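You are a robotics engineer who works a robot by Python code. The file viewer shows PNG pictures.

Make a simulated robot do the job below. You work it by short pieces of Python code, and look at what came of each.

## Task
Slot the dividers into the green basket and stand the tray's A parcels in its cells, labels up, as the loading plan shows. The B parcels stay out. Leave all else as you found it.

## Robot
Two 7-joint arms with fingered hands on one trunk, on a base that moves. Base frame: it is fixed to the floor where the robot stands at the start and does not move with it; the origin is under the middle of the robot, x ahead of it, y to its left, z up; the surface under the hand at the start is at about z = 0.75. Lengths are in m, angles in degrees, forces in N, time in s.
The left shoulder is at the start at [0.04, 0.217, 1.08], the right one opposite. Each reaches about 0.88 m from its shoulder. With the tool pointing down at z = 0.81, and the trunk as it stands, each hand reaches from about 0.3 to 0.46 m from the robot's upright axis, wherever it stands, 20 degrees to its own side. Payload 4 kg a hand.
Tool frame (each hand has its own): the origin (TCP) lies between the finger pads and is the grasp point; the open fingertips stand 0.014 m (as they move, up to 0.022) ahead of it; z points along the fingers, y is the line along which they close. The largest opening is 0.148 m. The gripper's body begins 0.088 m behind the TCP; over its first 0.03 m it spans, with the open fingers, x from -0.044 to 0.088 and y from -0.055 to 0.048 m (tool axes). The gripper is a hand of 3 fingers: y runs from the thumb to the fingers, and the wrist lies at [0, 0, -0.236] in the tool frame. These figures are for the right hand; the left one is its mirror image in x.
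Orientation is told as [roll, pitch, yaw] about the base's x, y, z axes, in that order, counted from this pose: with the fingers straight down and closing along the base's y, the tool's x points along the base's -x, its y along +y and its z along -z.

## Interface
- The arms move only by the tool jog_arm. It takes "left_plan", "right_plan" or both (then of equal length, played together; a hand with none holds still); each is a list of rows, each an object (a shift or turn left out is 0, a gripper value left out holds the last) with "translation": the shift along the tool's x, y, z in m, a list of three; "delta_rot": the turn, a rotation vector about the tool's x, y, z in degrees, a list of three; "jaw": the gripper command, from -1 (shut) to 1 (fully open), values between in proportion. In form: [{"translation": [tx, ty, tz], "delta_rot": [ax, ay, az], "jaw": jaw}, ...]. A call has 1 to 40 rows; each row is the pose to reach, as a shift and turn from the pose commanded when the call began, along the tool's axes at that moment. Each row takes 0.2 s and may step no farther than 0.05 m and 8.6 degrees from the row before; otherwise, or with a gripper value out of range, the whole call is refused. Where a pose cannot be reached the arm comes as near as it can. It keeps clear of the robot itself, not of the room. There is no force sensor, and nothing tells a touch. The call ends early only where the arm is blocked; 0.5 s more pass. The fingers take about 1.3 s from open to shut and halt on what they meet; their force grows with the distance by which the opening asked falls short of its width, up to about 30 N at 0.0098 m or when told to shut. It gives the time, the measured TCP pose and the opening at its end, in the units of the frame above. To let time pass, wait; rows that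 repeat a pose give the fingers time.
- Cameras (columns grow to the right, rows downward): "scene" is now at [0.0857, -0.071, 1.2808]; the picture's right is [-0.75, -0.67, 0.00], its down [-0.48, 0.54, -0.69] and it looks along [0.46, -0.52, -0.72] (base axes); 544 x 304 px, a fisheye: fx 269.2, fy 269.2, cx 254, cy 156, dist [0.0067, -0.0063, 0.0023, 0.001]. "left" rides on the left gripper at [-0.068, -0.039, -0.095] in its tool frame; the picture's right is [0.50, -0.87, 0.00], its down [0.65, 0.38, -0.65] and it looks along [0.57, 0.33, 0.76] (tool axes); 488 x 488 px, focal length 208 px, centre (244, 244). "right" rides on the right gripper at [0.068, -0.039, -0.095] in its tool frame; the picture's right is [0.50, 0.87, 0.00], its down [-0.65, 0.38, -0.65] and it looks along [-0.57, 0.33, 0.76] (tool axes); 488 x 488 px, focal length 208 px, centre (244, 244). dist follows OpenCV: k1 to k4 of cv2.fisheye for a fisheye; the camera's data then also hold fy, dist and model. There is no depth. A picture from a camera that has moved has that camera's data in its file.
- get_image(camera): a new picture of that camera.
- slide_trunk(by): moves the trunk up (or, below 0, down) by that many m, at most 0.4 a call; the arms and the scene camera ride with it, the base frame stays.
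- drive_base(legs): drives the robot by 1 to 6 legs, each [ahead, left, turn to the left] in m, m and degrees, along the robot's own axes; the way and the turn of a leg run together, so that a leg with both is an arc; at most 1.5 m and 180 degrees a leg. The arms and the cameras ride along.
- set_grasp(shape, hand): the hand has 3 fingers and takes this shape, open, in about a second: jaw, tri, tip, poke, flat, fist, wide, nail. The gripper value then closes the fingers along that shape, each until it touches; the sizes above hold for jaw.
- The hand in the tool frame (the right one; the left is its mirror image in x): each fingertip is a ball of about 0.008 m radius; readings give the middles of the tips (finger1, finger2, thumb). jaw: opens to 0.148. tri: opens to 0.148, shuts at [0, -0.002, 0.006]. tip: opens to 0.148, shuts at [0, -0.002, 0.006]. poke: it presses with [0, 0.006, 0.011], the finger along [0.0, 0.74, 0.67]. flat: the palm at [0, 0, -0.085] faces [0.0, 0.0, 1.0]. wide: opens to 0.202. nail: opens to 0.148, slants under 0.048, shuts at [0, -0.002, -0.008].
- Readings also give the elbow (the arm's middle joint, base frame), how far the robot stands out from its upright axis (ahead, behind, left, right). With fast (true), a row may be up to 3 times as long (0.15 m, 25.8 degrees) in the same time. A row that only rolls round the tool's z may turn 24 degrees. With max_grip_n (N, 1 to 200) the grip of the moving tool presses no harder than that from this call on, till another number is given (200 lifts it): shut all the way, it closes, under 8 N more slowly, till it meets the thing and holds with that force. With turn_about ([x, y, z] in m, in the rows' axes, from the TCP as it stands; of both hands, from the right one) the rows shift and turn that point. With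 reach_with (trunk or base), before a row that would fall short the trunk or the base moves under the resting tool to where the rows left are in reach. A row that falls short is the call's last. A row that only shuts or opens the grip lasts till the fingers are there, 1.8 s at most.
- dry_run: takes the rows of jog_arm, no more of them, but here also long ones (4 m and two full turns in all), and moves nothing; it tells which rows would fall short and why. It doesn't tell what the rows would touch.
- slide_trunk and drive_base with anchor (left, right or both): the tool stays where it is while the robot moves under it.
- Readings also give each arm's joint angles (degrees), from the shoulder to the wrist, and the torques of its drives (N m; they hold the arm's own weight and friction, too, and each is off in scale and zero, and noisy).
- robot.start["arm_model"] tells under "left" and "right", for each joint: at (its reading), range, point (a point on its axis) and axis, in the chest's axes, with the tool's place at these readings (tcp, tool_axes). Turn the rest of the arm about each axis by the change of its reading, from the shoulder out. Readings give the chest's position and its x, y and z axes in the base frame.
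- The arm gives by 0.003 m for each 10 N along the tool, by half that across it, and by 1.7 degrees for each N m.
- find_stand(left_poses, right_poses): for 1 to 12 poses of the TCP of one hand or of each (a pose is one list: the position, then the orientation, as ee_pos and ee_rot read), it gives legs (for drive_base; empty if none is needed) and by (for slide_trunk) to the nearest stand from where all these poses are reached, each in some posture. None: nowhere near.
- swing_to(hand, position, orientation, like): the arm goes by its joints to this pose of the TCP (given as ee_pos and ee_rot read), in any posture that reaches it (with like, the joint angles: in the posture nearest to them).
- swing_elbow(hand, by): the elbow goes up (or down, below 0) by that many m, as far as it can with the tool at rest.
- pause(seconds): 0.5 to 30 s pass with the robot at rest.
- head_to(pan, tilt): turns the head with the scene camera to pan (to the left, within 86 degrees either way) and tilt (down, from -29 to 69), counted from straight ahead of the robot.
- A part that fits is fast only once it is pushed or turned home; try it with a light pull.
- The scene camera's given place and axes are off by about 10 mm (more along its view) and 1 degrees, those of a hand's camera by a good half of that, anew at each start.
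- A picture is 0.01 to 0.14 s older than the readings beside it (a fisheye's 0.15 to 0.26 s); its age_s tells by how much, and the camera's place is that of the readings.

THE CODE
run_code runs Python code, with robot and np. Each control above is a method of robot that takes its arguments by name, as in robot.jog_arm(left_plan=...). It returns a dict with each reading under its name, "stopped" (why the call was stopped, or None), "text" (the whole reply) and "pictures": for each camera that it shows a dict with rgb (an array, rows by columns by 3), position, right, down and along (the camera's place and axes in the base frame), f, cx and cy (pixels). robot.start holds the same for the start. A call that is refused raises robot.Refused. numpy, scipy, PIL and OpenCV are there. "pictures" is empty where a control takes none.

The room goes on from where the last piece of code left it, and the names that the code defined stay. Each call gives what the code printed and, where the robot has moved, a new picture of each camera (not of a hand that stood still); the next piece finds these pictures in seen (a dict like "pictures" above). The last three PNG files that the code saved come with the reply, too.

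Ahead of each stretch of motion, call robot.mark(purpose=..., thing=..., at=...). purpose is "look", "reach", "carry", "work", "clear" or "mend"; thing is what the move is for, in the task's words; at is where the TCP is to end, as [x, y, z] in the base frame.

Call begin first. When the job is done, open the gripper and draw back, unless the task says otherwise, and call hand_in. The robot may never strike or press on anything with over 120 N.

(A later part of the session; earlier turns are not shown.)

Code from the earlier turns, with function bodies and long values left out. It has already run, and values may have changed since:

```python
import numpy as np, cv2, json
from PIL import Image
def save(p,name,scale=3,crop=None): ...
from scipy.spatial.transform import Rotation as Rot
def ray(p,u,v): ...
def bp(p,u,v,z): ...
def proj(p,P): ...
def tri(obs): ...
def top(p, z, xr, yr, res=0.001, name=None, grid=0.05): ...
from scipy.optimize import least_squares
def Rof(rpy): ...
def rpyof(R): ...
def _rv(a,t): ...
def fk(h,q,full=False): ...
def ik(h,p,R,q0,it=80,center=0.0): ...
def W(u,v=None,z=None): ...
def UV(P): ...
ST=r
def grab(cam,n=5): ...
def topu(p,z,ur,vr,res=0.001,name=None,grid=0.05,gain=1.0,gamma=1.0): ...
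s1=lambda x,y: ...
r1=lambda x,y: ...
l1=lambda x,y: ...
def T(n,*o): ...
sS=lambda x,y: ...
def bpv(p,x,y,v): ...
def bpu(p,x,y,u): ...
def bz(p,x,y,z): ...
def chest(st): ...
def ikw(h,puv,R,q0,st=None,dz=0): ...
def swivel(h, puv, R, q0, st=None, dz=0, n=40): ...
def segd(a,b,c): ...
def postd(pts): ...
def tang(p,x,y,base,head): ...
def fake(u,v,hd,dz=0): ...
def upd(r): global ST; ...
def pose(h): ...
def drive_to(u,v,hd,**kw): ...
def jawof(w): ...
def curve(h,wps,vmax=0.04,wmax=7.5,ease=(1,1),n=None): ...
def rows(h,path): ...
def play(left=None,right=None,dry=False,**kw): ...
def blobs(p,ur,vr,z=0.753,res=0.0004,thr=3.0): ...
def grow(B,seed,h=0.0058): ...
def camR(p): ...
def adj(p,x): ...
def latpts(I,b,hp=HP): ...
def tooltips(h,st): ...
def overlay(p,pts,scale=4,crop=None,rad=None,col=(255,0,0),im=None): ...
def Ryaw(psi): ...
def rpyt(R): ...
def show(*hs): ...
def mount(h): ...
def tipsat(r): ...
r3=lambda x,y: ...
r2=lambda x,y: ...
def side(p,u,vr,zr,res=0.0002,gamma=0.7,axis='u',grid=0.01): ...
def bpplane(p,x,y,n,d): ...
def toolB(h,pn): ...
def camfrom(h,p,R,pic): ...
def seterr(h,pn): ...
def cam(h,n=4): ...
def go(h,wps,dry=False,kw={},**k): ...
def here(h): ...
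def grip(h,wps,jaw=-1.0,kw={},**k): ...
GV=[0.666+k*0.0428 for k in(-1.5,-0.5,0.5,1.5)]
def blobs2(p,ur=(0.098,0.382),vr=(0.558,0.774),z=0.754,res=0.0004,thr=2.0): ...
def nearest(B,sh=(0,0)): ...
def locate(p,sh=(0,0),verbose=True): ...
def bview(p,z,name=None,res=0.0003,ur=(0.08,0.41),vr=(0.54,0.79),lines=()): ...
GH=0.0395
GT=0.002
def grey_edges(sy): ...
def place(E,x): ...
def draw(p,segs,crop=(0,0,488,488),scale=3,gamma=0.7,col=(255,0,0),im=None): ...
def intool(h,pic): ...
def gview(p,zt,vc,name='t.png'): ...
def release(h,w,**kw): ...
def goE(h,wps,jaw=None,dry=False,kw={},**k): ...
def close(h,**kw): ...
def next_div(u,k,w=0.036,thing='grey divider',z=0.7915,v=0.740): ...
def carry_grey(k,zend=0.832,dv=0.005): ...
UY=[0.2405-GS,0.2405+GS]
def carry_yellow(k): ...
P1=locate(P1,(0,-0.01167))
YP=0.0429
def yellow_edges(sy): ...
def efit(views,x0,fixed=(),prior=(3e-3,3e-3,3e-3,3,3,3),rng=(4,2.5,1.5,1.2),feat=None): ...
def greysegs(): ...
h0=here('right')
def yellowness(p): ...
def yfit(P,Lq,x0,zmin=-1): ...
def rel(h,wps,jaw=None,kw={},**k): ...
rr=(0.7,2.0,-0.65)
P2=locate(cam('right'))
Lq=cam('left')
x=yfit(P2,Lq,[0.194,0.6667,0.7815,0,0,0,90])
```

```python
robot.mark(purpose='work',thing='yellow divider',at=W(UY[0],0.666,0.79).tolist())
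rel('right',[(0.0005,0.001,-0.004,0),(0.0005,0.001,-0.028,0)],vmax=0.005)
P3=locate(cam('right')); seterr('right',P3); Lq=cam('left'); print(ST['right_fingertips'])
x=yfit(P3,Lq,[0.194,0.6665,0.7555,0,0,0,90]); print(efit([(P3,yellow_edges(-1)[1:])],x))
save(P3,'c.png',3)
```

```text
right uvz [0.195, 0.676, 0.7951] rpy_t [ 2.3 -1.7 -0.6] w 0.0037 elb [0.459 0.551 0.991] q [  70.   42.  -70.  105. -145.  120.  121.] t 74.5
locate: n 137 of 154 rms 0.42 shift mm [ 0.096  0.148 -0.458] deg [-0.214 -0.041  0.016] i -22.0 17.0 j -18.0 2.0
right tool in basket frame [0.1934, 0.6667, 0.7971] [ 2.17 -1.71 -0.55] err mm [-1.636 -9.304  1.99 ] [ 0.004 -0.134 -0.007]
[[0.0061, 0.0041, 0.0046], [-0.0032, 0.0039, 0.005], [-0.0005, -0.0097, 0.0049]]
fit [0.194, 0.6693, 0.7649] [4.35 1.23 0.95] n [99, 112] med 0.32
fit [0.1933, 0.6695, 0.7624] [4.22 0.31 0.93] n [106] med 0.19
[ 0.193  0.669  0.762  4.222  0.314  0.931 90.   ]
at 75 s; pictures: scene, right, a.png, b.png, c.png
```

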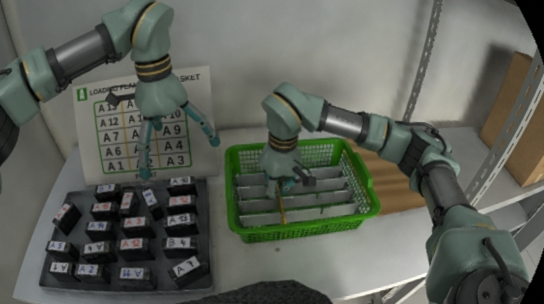

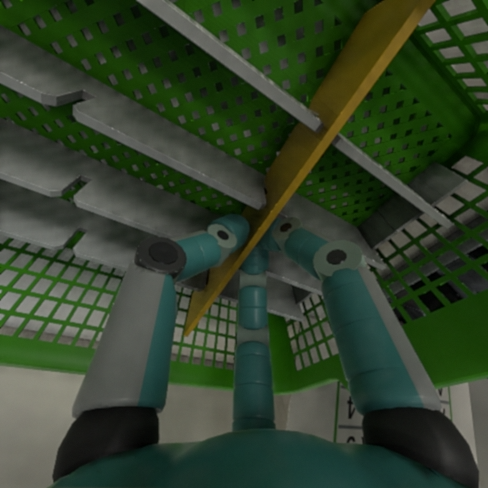

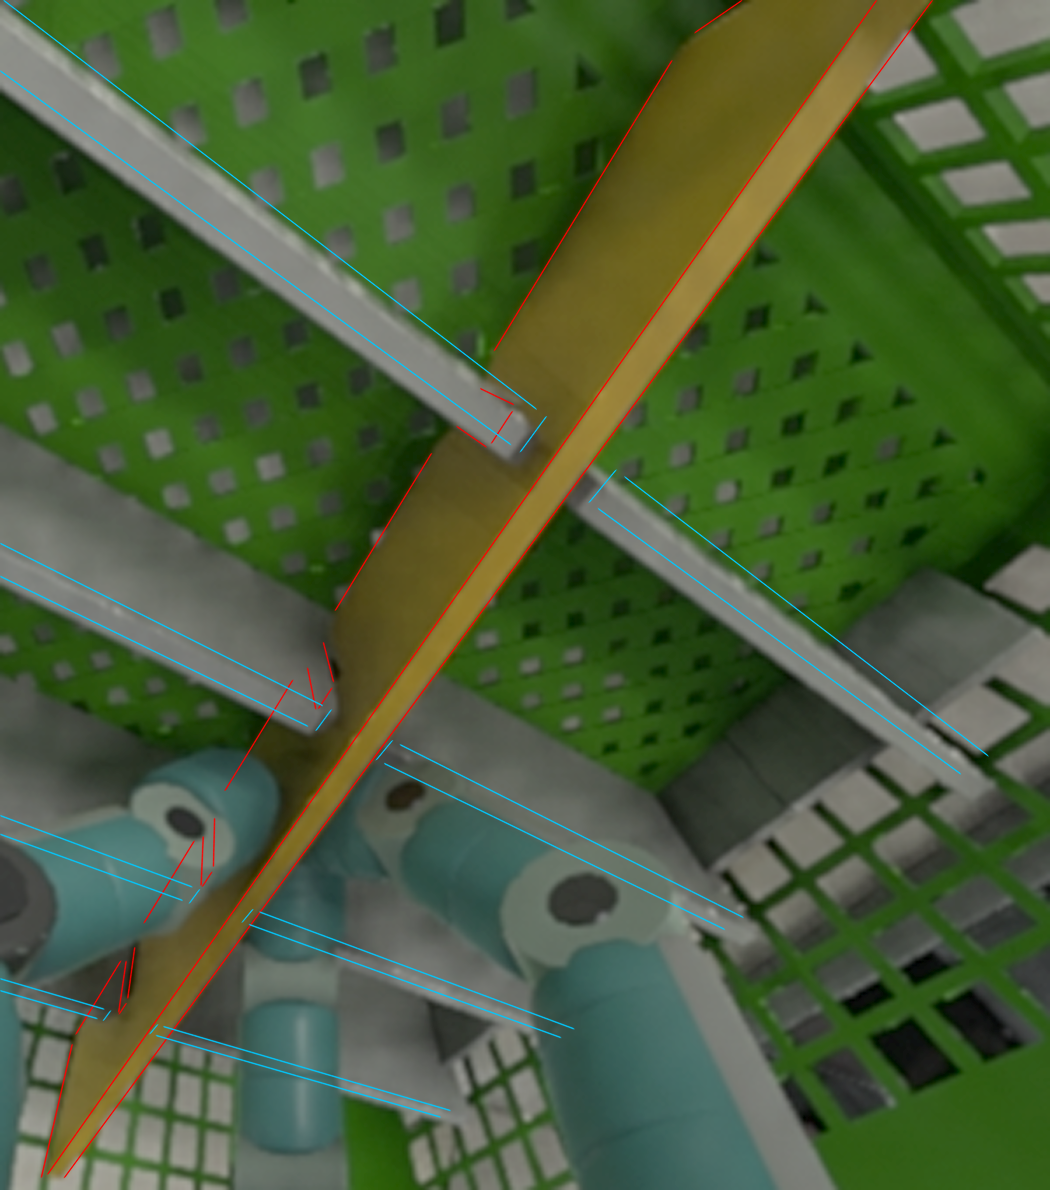

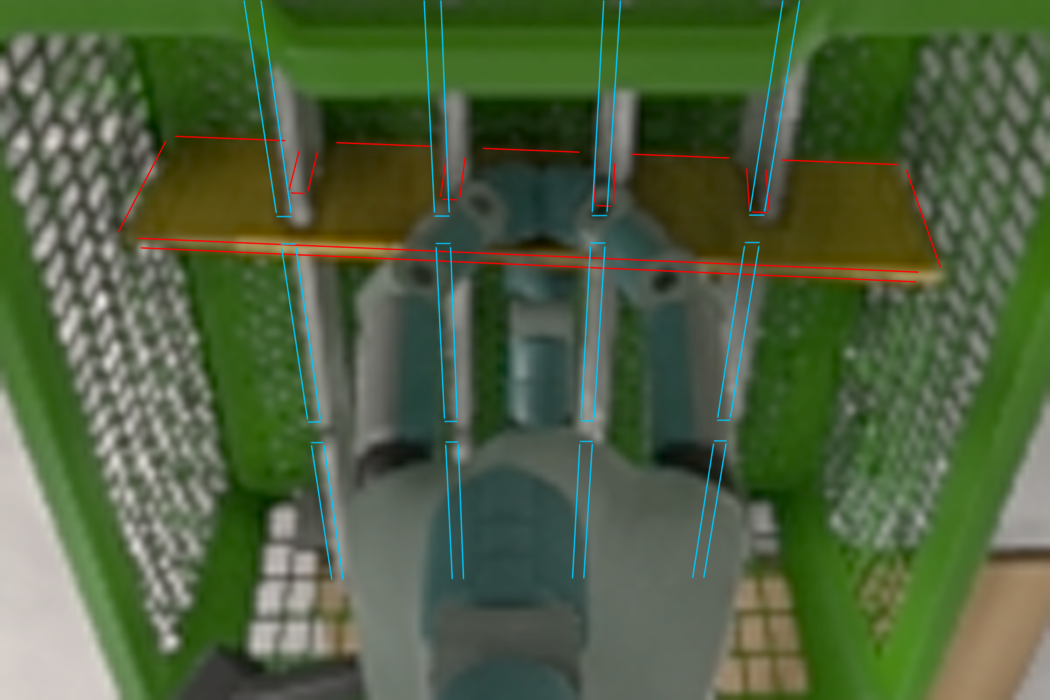

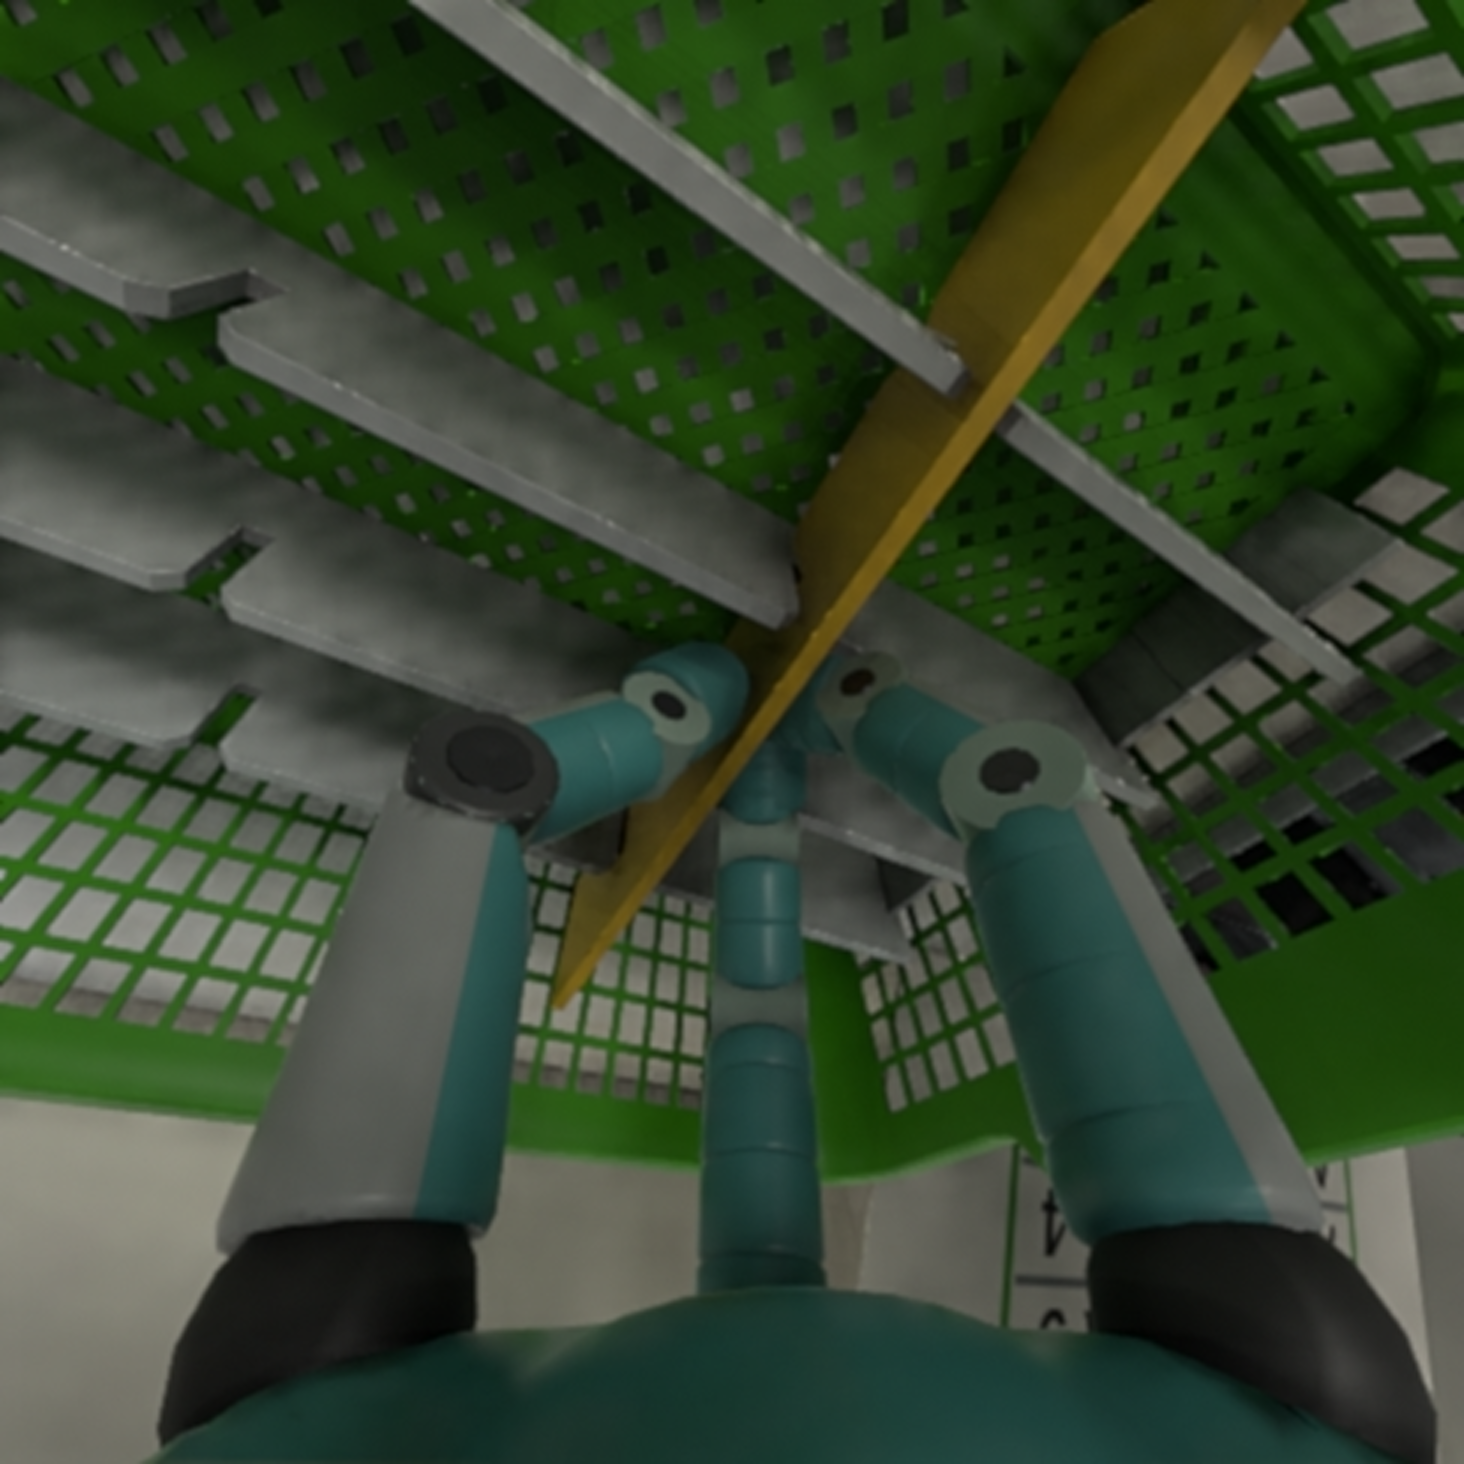

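```python
print(ST['right_joint torques'])
robot.mark(purpose='mend',thing='yellow divider',at=W(UY[0],0.664,0.802).tolist())
rel('right',[(0,-0.002,0.012,(-1.5,0,0))],vmax=0.006,wmax=1.2)
P3=locate(cam('right')); seterr('right',P3); Lq=cam('left'); print(ST['right_fingertips'],ST['right_joint torques'])
x=yfit(P3,Lq,[0.1935,0.666,0.766,2,0,0.5,90]); print(efit([(P3,yellow_edges(-1)[1:])],x))
gview(P3,0.7943,(0.585,0.745),'t2.png')
```

```text
[8.34, 1.68, 2.03, -0.46, -0.25, -0.17, -0.12]
right uvz [0.1945, 0.6732, 0.7971] rpy_t [ 1.6  0.5 -0.9] w 0.0037 elb [0.454 0.554 0.995] q [  71.   42.  -70.  104. -144.  122.  120.] t 75.7
locate: n 143 of 164 rms 0.36 shift mm [ 0.542 -0.02   1.224] deg [ 0.102  0.206 -0.039] i -22.0 17.0 j -17.0 2.0
right tool in basket frame [0.1931, 0.664, 0.8006] [ 1.67  0.39 -0.9 ] err mm [-1.376 -9.132  3.484] [ 0.107  0.072 -0.046]
[[0.0061, 0.0041, 0.0046], [-0.0036, 0.0037, 0.0044], [-0.0005, -0.0097, 0.0049]] [16.09, 1.6, 6.26, 1.24, 0.25, 0.19, -0.16]
fit [0.1937, 0.6642, 0.7678] [1.34 0.9  0.76] n [109, 114] med 0.29
fit [0.1931, 0.6644, 0.7651] [ 1.5  -0.21  0.59] n [109] med 0.25
[ 0.193  0.664  0.765  1.503 -0.211  0.59  90.   ]
at 76 s; pictures: scene, right, a.png, b.png, t2.png
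```

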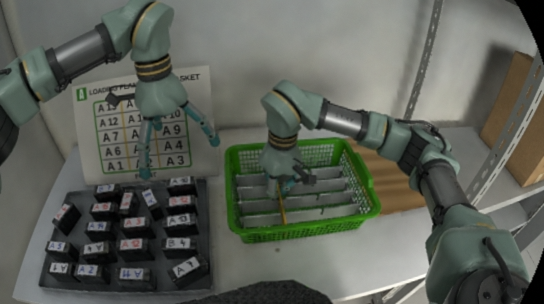

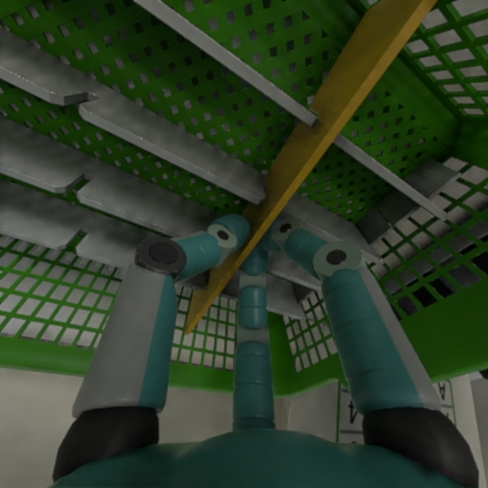

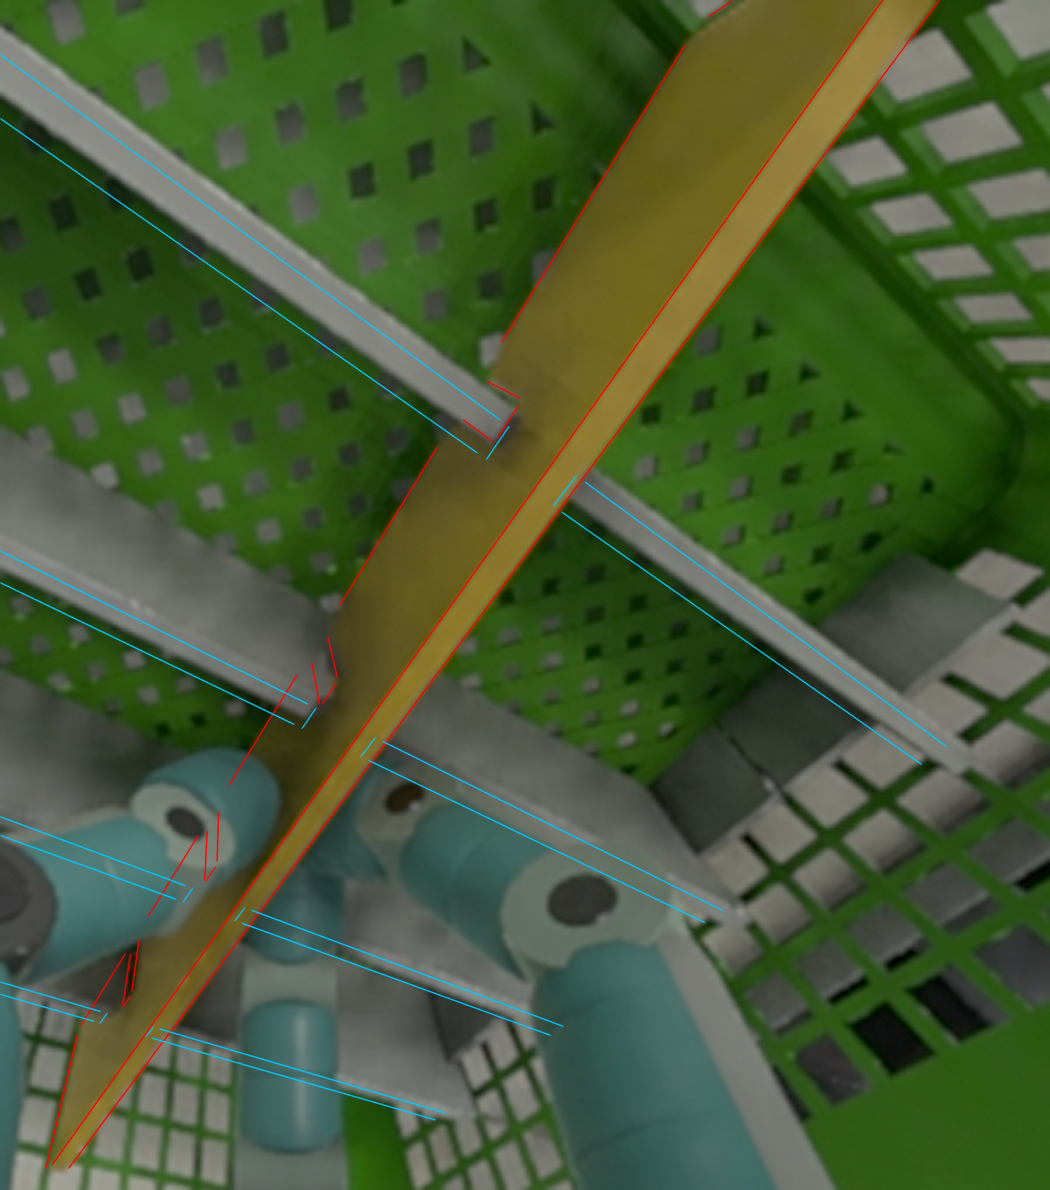

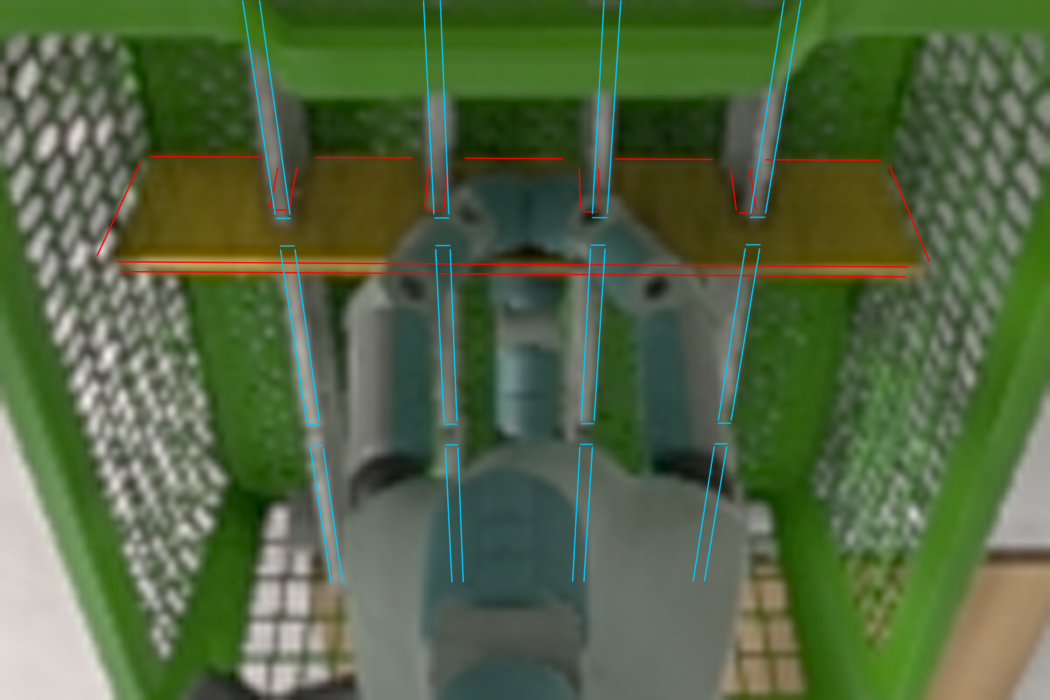

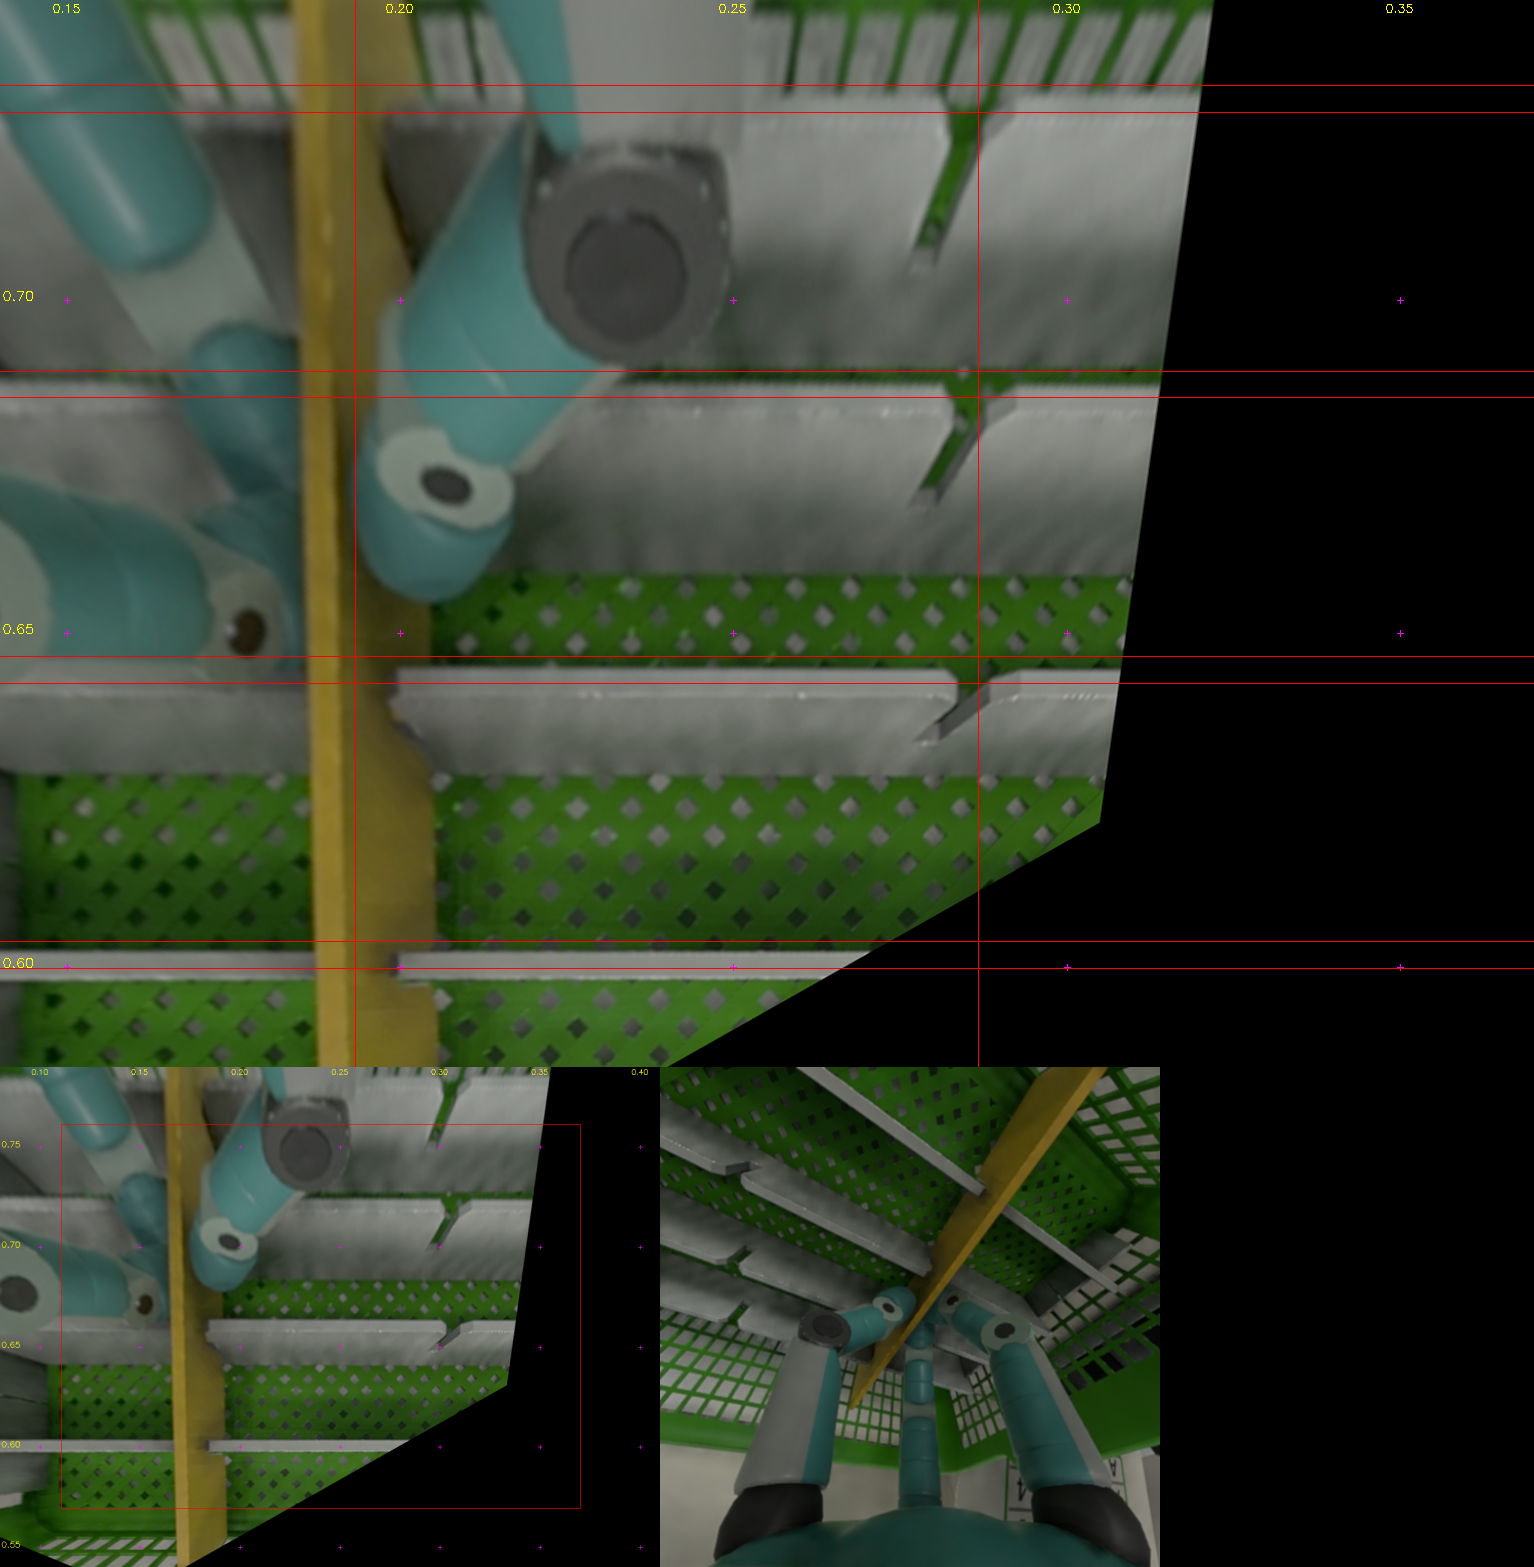

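```python
robot.mark(purpose='work',thing='yellow divider',at=W(UY[0],0.665,0.79).tolist())
rr=(-1.6,0,-0.4)
rel('right',[(0.0004,0.0016,-0.002,rr),(0.0004,0.0016,-0.011,rr)],vmax=0.003,wmax=0.8)
P3=locate(cam('right')); seterr('right',P3); Lq=cam('left'); print(ST['right_fingertips'],ST['right_joint torques'])
x=yfit(P3,Lq,[0.1935,0.665,0.756,0,0,0.2,90]); print(efit([(P3,yellow_edges(-1)[1:])],x))
gview(P3,0.7943,(0.585,0.745),'t2.png')
```

```text
right uvz [0.195, 0.6762, 0.7962] rpy_t [ 1.8  1.5 -1.2] w 0.0036 elb [0.453 0.554 0.994] q [  71.   41.  -70.  102. -143.  122.  119.] t 77.3
locate: n 154 of 175 rms 0.41 shift mm [-0.307 -1.591 -1.207] deg [ 0.086 -0.048  0.007] i -22.0 17.0 j -17.0 3.0
right tool in basket frame [0.1933, 0.6656, 0.7985] [ 1.83  1.31 -1.29] err mm [ -1.614 -10.592   2.336] [ 0.193  0.024 -0.038]
[[0.0061, 0.0041, 0.0046], [-0.0029, 0.0038, 0.0039], [-0.0005, -0.0097, 0.0049]] [9.06, 2.9, 2.61, -0.22, -0.37, -0.32, -0.16]
fit [0.1941, 0.667, 0.7665] [5.01 1.44 1.01] n [108, 116] med 0.32
fit [0.1934, 0.6672, 0.7634] [5.04 0.3  0.89] n [118] med 0.19
[ 0.193  0.667  0.763  5.042  0.303  0.886 90.   ]
at 77 s; pictures: scene, a.png, b.png, t2.png
```

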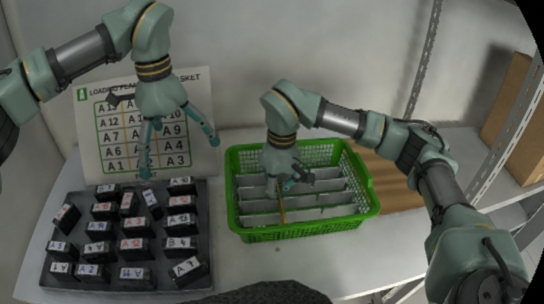

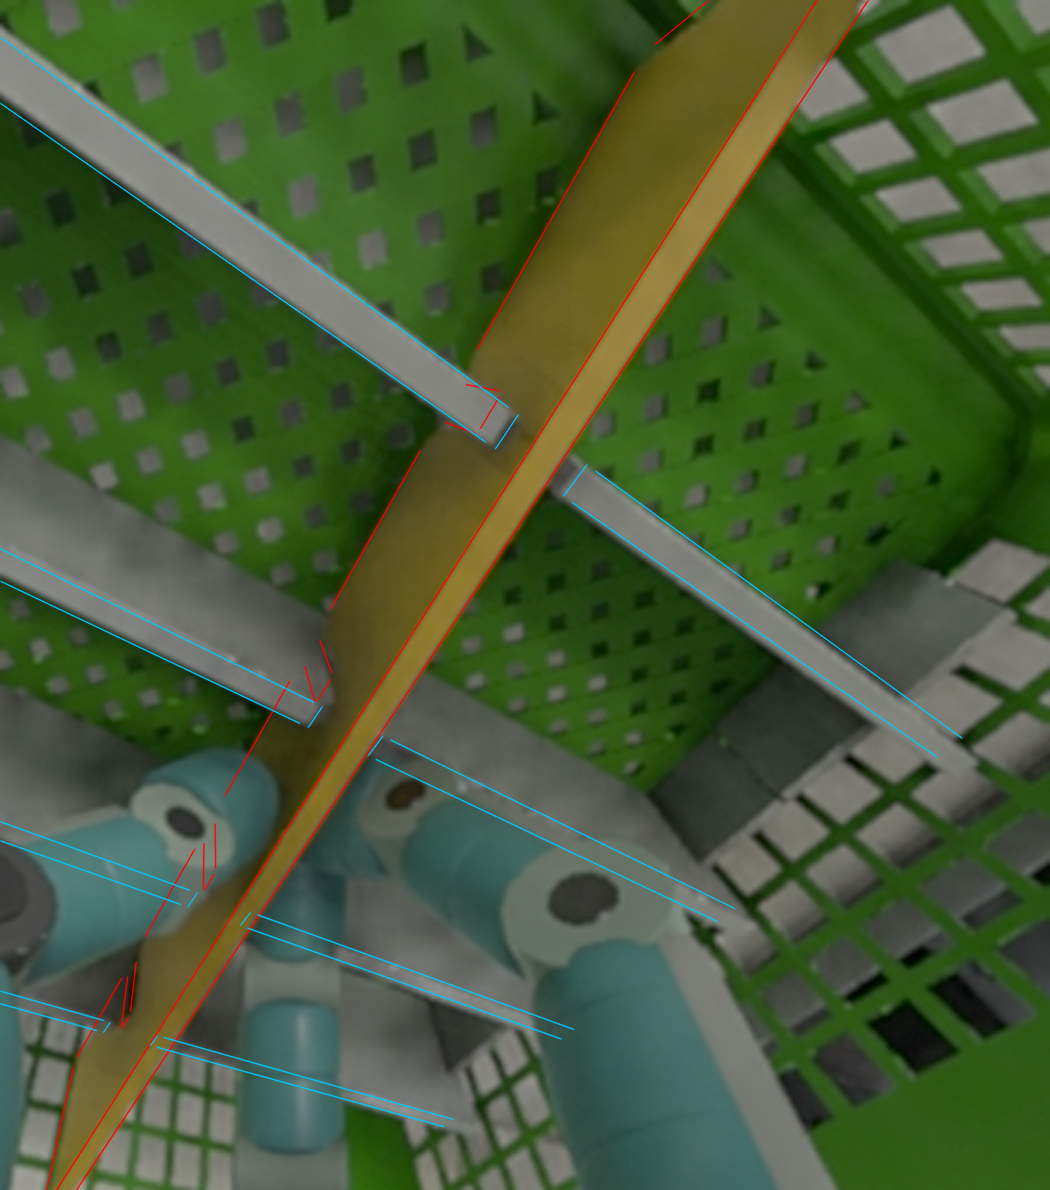

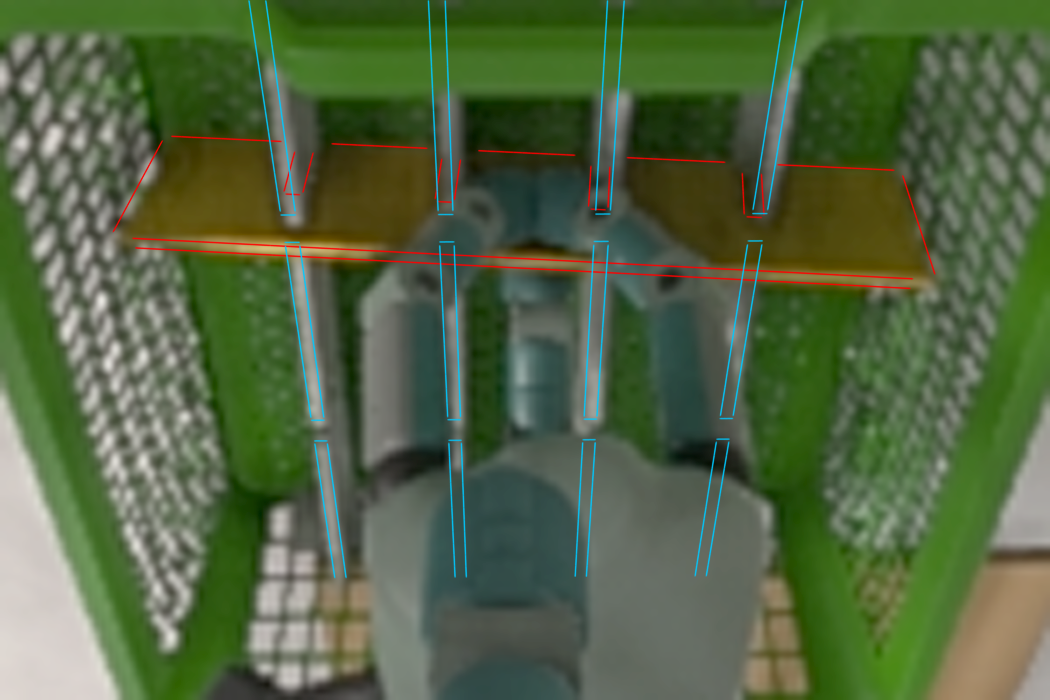

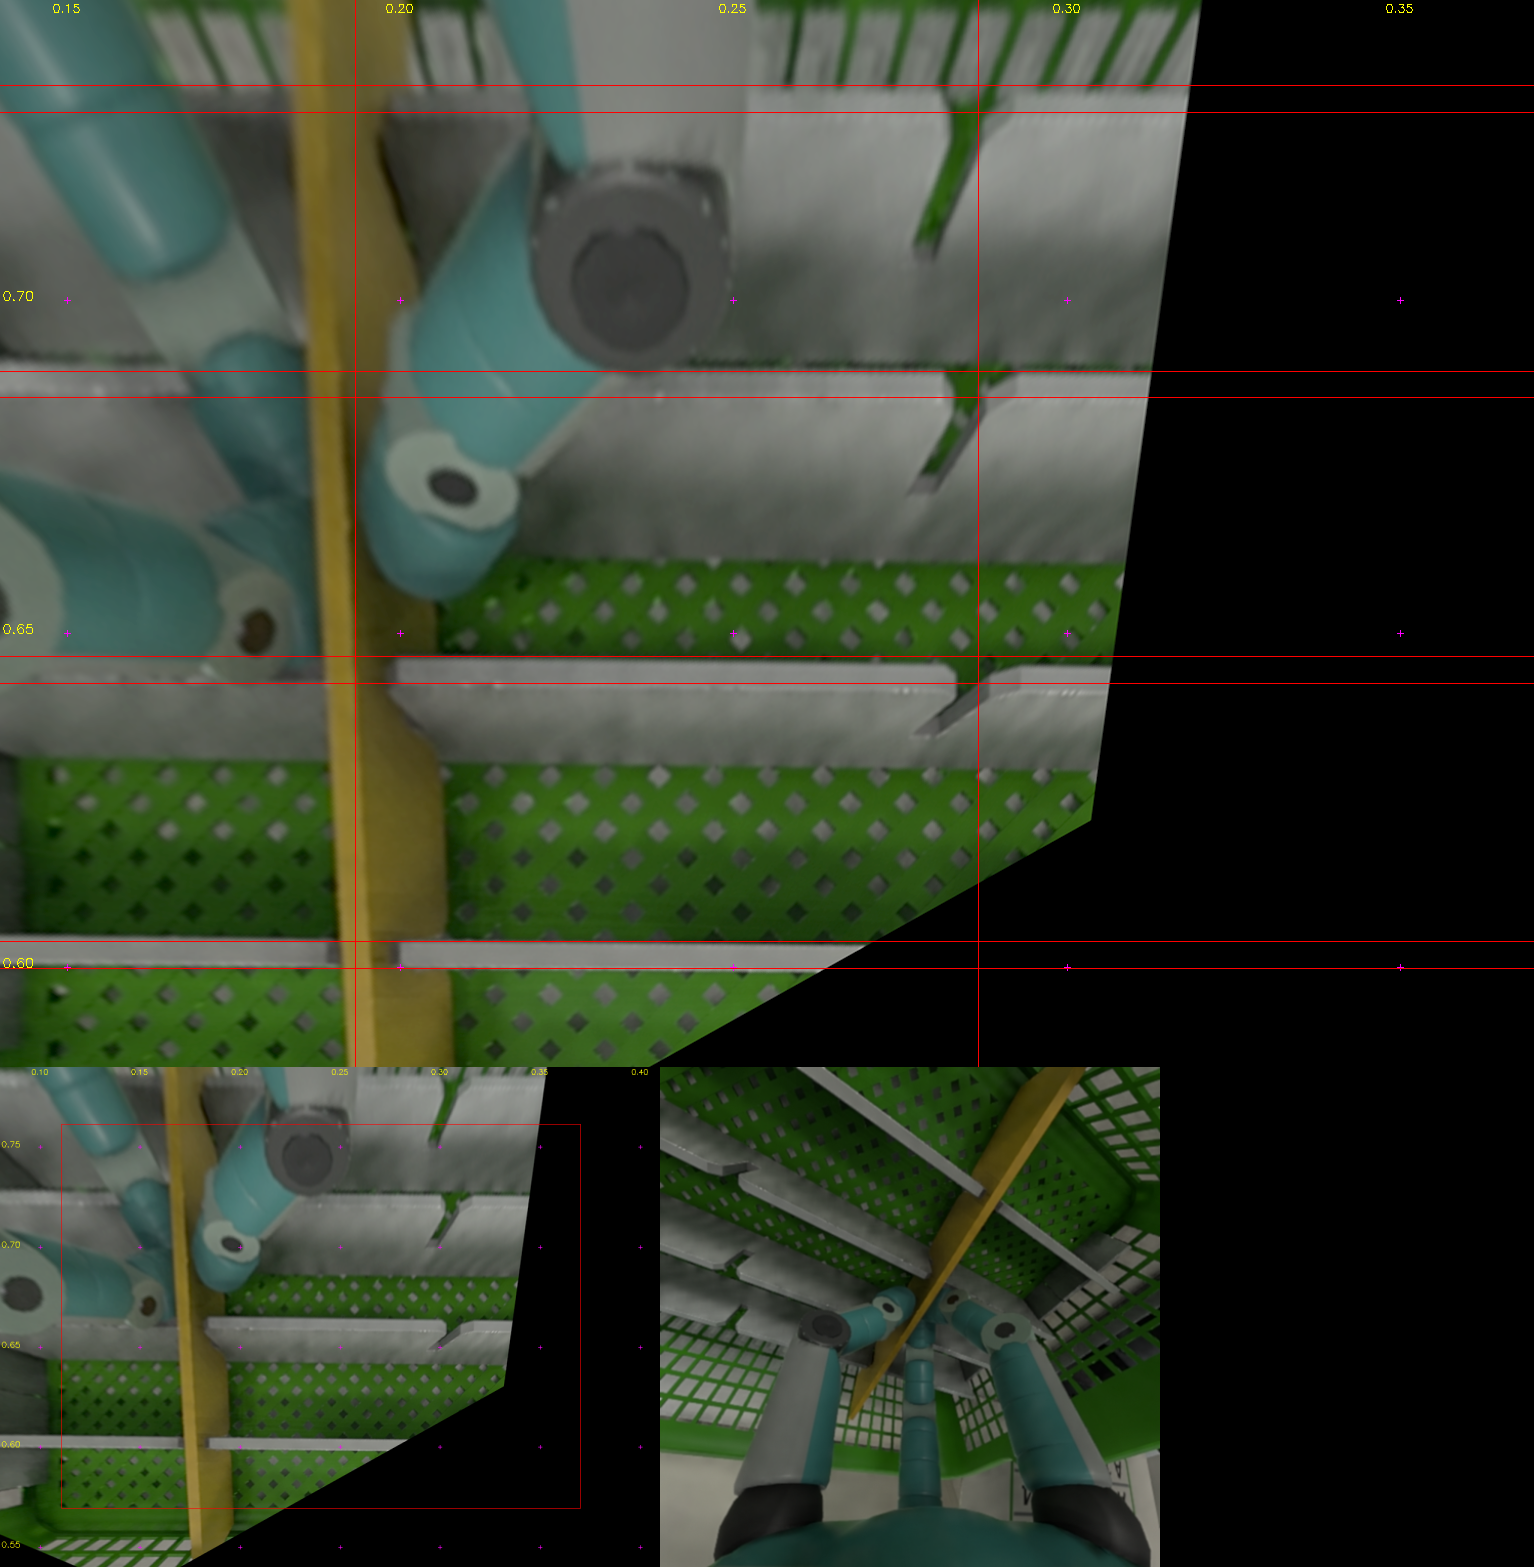

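```python
robot.mark(purpose='mend',thing='yellow divider',at=W(UY[0],0.665,0.803).tolist())
rel('right',[(0,0,0.0135,0)],jaw=jawof(0.014),vmax=0.008)
P3=locate(cam('right')); seterr('right',P3); Lq=cam('left'); print(ST['right_fingertips'],ST['right_joint torques'])
x=yfit(P3,Lq,[0.1935,0.6655,0.756,0,0,0.2,90]); print(efit([(P3,yellow_edges(-1)[1:])],x))
gview(P3,0.7943,(0.585,0.745),'t2.png')
```

```text
right uvz [0.1961, 0.6756, 0.7998] rpy_t [ 1.5  2.2 -1.4] w 0.0134 elb [0.448 0.556 0.996] q [  72.   41.  -70.  102. -142.  123.  119.] t 78.9
locate: n 162 of 182 rms 0.36 shift mm [0.23  0.431 1.322] deg [-0.02  -0.036  0.013] i -22.0 18.0 j -18.0 2.0
right tool in basket frame [0.1947, 0.6654, 0.8034] [ 1.49  2.03 -1.38] err mm [ -1.341 -10.202   3.61 ] [ 0.173 -0.012 -0.025]
[[0.0106, 0.0066, 0.0049], [-0.0071, 0.0059, 0.0042], [-0.0005, -0.0136, 0.0047]] [16.31, 1.66, 6.23, 1.23, -0.01, 0.0, -0.14]
fit [0.194, 0.6659, 0.7568] [0.1  3.39 0.34] n [100, 112] med 0.22
fit [0.193, 0.6659, 0.7531] [0.   2.4  0.32] n [107] med 0.17
[ 0.193  0.666  0.753  0.003  2.401  0.319 90.   ]
at 79 s; pictures: scene, right, a.png, b.png, t2.png
```

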